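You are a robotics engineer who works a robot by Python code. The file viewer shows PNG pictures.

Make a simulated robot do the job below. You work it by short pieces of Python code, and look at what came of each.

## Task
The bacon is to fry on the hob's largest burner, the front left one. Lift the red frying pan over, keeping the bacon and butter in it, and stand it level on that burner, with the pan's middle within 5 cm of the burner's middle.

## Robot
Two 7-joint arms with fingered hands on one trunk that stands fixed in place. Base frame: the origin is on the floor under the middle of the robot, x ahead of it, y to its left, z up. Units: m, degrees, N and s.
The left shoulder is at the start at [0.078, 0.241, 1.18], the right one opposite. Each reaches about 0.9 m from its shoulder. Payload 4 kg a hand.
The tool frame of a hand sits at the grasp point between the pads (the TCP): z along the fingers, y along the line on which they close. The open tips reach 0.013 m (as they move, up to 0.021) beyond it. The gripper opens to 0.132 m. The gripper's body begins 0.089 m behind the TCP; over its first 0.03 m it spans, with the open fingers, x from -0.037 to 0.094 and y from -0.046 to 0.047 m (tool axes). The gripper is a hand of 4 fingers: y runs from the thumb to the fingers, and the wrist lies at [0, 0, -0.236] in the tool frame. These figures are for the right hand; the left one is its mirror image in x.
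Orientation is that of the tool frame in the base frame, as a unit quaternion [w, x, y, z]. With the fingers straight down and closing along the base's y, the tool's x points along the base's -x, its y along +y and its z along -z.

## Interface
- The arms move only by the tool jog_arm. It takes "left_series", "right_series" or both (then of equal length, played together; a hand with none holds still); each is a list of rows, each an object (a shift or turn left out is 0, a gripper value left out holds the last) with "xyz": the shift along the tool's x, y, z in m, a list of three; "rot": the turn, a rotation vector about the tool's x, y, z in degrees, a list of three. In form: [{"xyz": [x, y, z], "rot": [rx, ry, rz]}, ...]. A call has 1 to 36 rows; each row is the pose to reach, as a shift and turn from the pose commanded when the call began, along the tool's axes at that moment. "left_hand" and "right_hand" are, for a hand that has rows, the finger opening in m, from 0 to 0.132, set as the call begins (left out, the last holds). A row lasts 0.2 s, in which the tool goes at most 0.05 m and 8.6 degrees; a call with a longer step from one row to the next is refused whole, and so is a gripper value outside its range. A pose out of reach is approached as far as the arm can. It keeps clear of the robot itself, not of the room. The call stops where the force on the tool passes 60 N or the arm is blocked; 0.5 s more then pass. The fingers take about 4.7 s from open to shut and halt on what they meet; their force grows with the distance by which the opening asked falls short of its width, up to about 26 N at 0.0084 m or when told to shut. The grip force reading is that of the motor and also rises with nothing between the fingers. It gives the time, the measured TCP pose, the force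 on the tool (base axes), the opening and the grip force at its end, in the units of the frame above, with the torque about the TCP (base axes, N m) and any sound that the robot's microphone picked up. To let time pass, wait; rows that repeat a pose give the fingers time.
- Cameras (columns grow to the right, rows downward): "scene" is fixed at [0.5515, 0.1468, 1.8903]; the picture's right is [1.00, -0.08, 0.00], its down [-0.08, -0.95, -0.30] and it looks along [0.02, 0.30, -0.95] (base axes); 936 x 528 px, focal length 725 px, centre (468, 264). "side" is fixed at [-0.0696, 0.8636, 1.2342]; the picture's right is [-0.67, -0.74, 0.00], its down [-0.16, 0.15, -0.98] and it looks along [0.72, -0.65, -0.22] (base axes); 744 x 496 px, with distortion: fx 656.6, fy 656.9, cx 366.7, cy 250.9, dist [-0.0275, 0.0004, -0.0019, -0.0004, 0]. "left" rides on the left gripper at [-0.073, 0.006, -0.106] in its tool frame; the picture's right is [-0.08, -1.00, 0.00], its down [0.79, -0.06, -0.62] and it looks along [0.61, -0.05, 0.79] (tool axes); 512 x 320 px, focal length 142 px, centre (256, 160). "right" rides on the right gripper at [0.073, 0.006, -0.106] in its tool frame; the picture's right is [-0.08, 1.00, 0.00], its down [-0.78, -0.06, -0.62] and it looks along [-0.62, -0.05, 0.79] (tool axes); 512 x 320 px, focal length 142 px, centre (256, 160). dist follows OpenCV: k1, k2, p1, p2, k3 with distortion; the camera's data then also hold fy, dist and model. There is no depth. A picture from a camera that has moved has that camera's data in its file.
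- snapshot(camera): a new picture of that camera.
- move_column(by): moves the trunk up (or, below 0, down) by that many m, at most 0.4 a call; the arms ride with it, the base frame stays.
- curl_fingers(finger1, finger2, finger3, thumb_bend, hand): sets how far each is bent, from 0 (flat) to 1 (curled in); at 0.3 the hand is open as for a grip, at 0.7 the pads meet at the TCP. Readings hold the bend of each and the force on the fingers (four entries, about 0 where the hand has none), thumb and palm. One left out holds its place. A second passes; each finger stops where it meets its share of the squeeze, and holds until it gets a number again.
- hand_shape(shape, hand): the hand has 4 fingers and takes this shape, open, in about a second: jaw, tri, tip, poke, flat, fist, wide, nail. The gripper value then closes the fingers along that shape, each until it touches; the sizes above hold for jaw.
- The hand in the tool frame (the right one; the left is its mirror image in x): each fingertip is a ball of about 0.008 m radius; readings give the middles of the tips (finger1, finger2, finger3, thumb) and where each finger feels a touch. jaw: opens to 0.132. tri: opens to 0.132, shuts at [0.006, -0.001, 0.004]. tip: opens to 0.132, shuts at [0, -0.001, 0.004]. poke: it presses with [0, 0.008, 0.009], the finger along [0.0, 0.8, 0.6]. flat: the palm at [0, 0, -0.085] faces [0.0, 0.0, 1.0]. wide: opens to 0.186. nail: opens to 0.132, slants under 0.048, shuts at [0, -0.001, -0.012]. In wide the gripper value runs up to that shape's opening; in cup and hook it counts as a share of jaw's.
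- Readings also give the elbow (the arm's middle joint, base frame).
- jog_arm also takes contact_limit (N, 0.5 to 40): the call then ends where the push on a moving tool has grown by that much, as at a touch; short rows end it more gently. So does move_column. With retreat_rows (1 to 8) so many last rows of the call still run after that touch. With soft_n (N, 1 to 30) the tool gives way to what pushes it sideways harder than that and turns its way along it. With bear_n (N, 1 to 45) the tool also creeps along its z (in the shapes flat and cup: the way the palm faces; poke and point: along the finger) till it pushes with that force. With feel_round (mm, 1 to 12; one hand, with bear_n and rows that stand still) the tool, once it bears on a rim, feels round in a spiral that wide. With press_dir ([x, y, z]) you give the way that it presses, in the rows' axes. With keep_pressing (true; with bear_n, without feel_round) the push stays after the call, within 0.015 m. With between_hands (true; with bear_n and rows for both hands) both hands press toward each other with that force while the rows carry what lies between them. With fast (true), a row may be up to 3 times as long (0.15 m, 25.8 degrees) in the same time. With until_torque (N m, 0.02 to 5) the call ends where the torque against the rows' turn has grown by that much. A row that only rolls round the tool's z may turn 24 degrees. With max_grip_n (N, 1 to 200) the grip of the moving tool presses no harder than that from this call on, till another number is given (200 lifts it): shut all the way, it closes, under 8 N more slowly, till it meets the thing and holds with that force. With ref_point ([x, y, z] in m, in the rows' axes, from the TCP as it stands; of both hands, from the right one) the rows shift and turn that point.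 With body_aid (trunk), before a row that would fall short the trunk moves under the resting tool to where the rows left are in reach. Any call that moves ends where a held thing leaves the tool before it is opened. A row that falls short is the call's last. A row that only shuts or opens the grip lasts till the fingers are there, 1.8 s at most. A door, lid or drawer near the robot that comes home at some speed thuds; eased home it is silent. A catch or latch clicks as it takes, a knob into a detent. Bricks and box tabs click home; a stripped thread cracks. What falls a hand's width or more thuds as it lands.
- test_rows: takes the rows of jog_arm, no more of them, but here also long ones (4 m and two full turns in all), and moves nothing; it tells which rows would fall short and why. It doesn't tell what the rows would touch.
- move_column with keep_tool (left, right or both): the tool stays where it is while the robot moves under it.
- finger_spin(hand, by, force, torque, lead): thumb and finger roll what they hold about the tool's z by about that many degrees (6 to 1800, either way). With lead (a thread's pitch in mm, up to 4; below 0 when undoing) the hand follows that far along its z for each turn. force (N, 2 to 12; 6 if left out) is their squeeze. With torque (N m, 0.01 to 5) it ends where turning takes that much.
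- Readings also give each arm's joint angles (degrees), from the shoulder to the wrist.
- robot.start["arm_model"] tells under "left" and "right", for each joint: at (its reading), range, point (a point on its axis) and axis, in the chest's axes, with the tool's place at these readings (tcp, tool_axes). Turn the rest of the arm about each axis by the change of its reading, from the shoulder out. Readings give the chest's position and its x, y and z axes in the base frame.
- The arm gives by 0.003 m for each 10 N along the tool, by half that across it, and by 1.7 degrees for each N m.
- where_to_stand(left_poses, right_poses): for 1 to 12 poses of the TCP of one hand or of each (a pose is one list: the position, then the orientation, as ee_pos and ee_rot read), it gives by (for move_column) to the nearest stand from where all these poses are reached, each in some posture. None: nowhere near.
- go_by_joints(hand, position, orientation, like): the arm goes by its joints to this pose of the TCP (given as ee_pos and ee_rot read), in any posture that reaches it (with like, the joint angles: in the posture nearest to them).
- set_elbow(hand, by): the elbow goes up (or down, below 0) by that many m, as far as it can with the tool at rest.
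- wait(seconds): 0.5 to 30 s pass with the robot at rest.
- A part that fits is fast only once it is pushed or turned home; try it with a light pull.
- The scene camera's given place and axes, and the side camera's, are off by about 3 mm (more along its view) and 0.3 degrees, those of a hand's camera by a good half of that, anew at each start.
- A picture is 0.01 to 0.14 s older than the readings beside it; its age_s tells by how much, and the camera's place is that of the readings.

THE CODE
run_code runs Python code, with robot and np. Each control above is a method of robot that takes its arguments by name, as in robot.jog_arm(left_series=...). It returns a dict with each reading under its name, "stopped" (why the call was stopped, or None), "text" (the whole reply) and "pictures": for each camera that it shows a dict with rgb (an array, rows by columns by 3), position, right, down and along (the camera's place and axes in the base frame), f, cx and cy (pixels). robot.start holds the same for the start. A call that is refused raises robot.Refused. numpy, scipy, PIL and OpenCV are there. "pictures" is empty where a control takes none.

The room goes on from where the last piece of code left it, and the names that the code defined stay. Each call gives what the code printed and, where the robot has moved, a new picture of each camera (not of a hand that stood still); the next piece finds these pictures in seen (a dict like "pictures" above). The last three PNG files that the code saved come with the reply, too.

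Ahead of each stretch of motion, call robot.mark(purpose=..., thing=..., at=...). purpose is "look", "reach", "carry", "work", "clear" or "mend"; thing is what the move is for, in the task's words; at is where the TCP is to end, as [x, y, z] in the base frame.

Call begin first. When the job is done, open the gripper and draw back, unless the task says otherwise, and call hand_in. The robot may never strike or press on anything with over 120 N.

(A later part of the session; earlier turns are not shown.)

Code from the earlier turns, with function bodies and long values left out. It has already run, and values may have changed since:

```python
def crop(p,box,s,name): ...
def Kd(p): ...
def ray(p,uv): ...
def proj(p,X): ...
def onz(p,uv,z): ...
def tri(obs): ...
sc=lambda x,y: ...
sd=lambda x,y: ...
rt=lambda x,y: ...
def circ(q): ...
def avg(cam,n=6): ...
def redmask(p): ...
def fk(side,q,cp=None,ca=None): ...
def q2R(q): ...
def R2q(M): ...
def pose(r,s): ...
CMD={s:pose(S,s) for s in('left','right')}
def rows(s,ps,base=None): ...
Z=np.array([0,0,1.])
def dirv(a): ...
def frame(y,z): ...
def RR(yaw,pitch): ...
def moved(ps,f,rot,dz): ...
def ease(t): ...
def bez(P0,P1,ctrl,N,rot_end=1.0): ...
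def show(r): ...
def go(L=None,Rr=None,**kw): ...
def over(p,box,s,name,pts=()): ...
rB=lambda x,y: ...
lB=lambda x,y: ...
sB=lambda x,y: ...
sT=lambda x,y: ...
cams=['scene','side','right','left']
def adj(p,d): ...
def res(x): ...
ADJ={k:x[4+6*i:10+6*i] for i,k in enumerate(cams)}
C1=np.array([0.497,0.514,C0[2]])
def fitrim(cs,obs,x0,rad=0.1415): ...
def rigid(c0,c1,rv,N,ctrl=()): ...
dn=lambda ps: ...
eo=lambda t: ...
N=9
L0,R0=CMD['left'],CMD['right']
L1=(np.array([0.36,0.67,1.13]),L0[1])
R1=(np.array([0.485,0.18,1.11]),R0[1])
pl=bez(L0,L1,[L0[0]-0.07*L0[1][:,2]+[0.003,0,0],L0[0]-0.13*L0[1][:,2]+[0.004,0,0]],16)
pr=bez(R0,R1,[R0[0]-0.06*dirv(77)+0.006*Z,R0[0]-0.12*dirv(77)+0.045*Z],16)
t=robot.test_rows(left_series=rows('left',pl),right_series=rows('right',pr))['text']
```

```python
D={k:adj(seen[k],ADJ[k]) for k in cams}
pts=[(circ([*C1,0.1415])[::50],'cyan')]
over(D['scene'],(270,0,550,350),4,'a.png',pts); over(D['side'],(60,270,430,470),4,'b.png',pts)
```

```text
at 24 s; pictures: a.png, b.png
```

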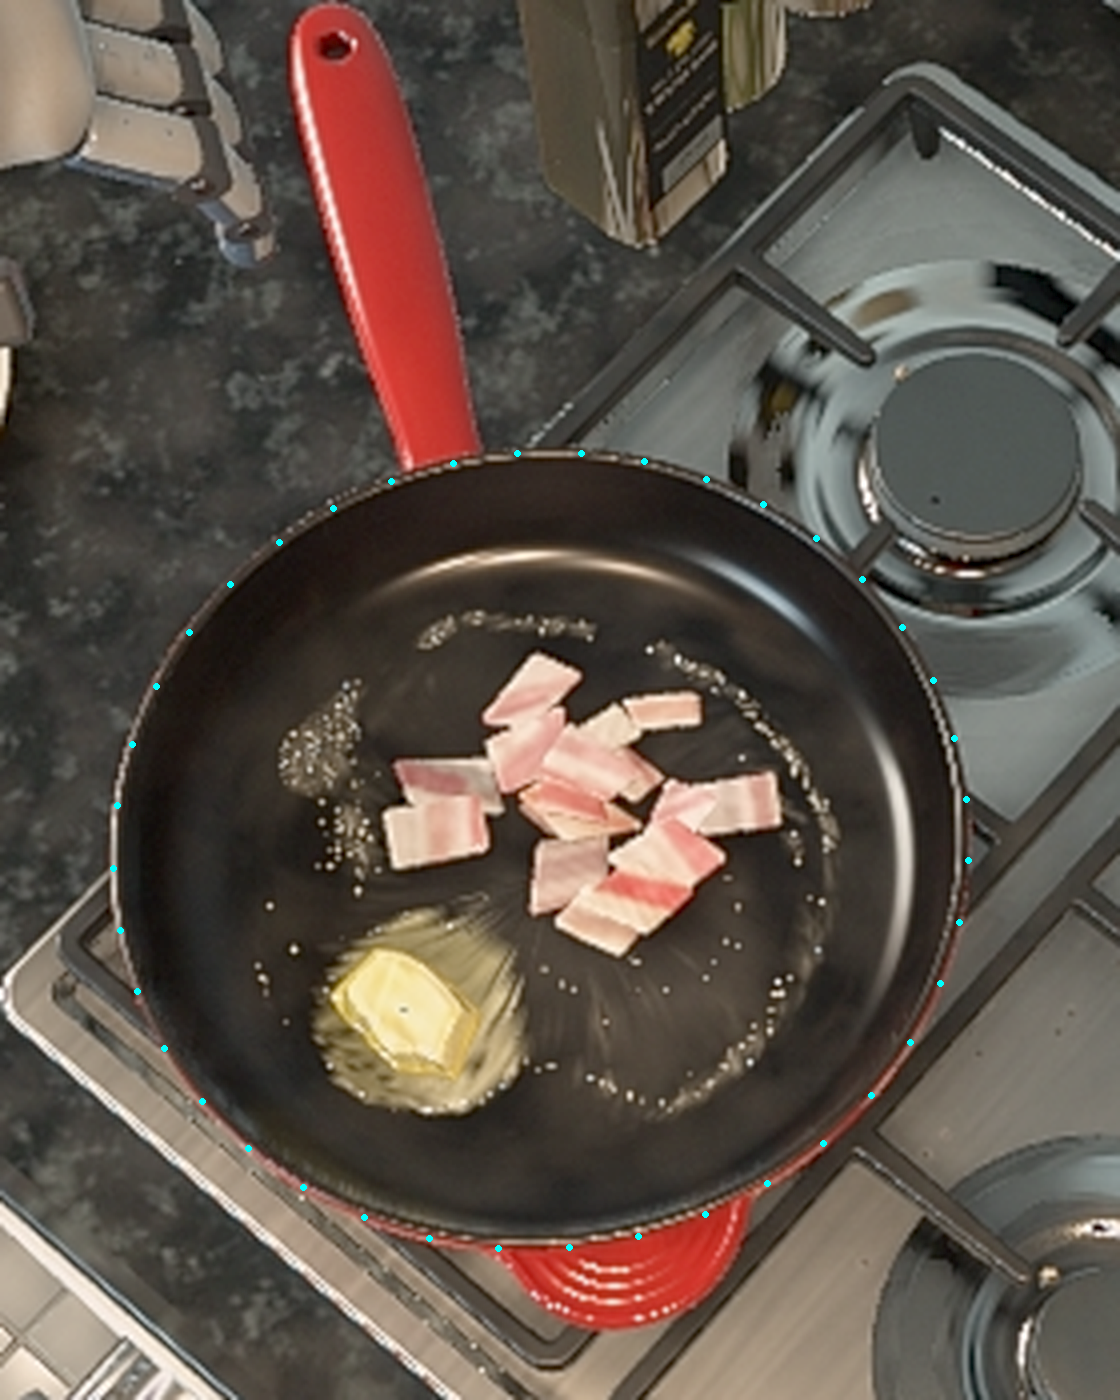

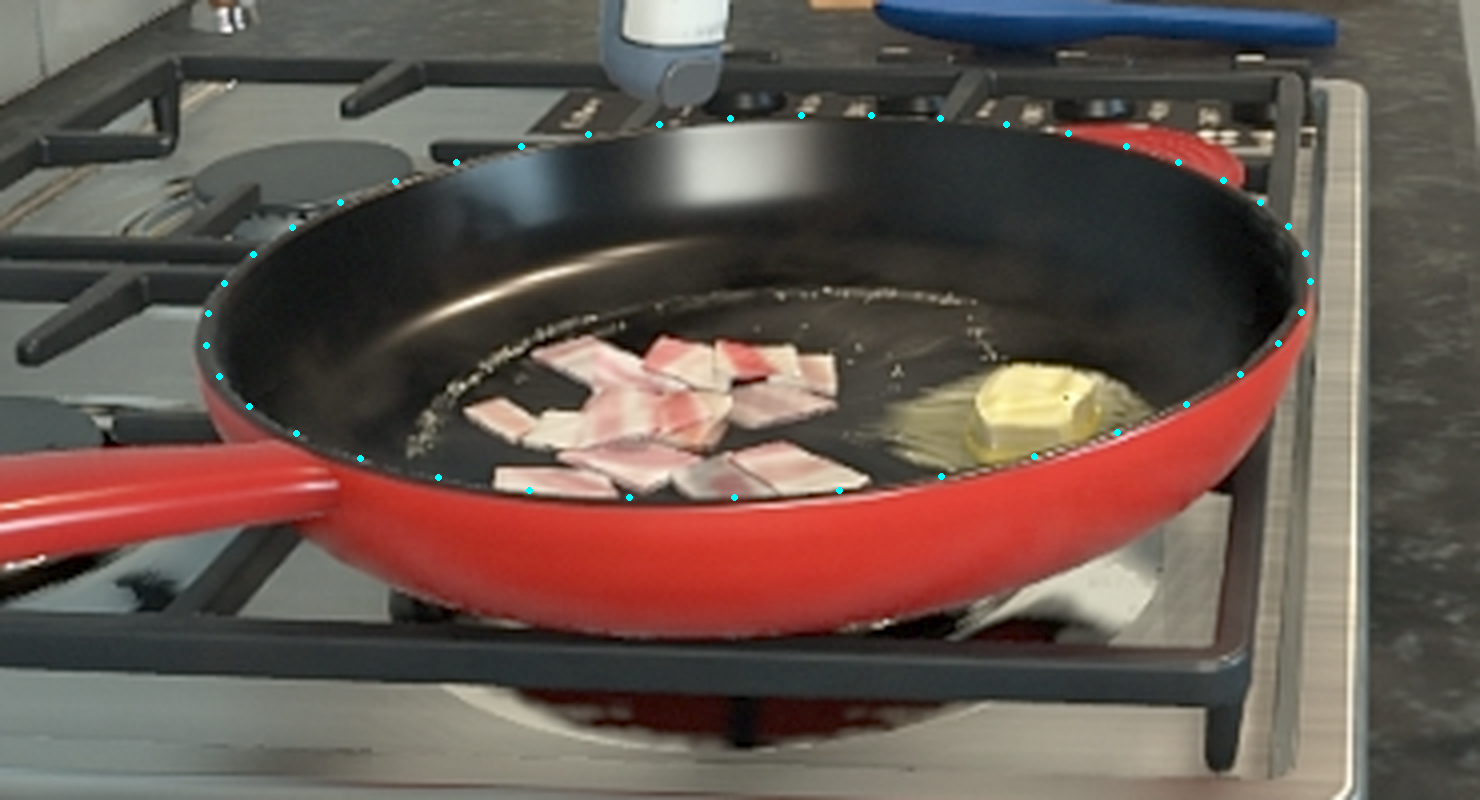

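Request:
hand_in()

```text
Handed in.
```

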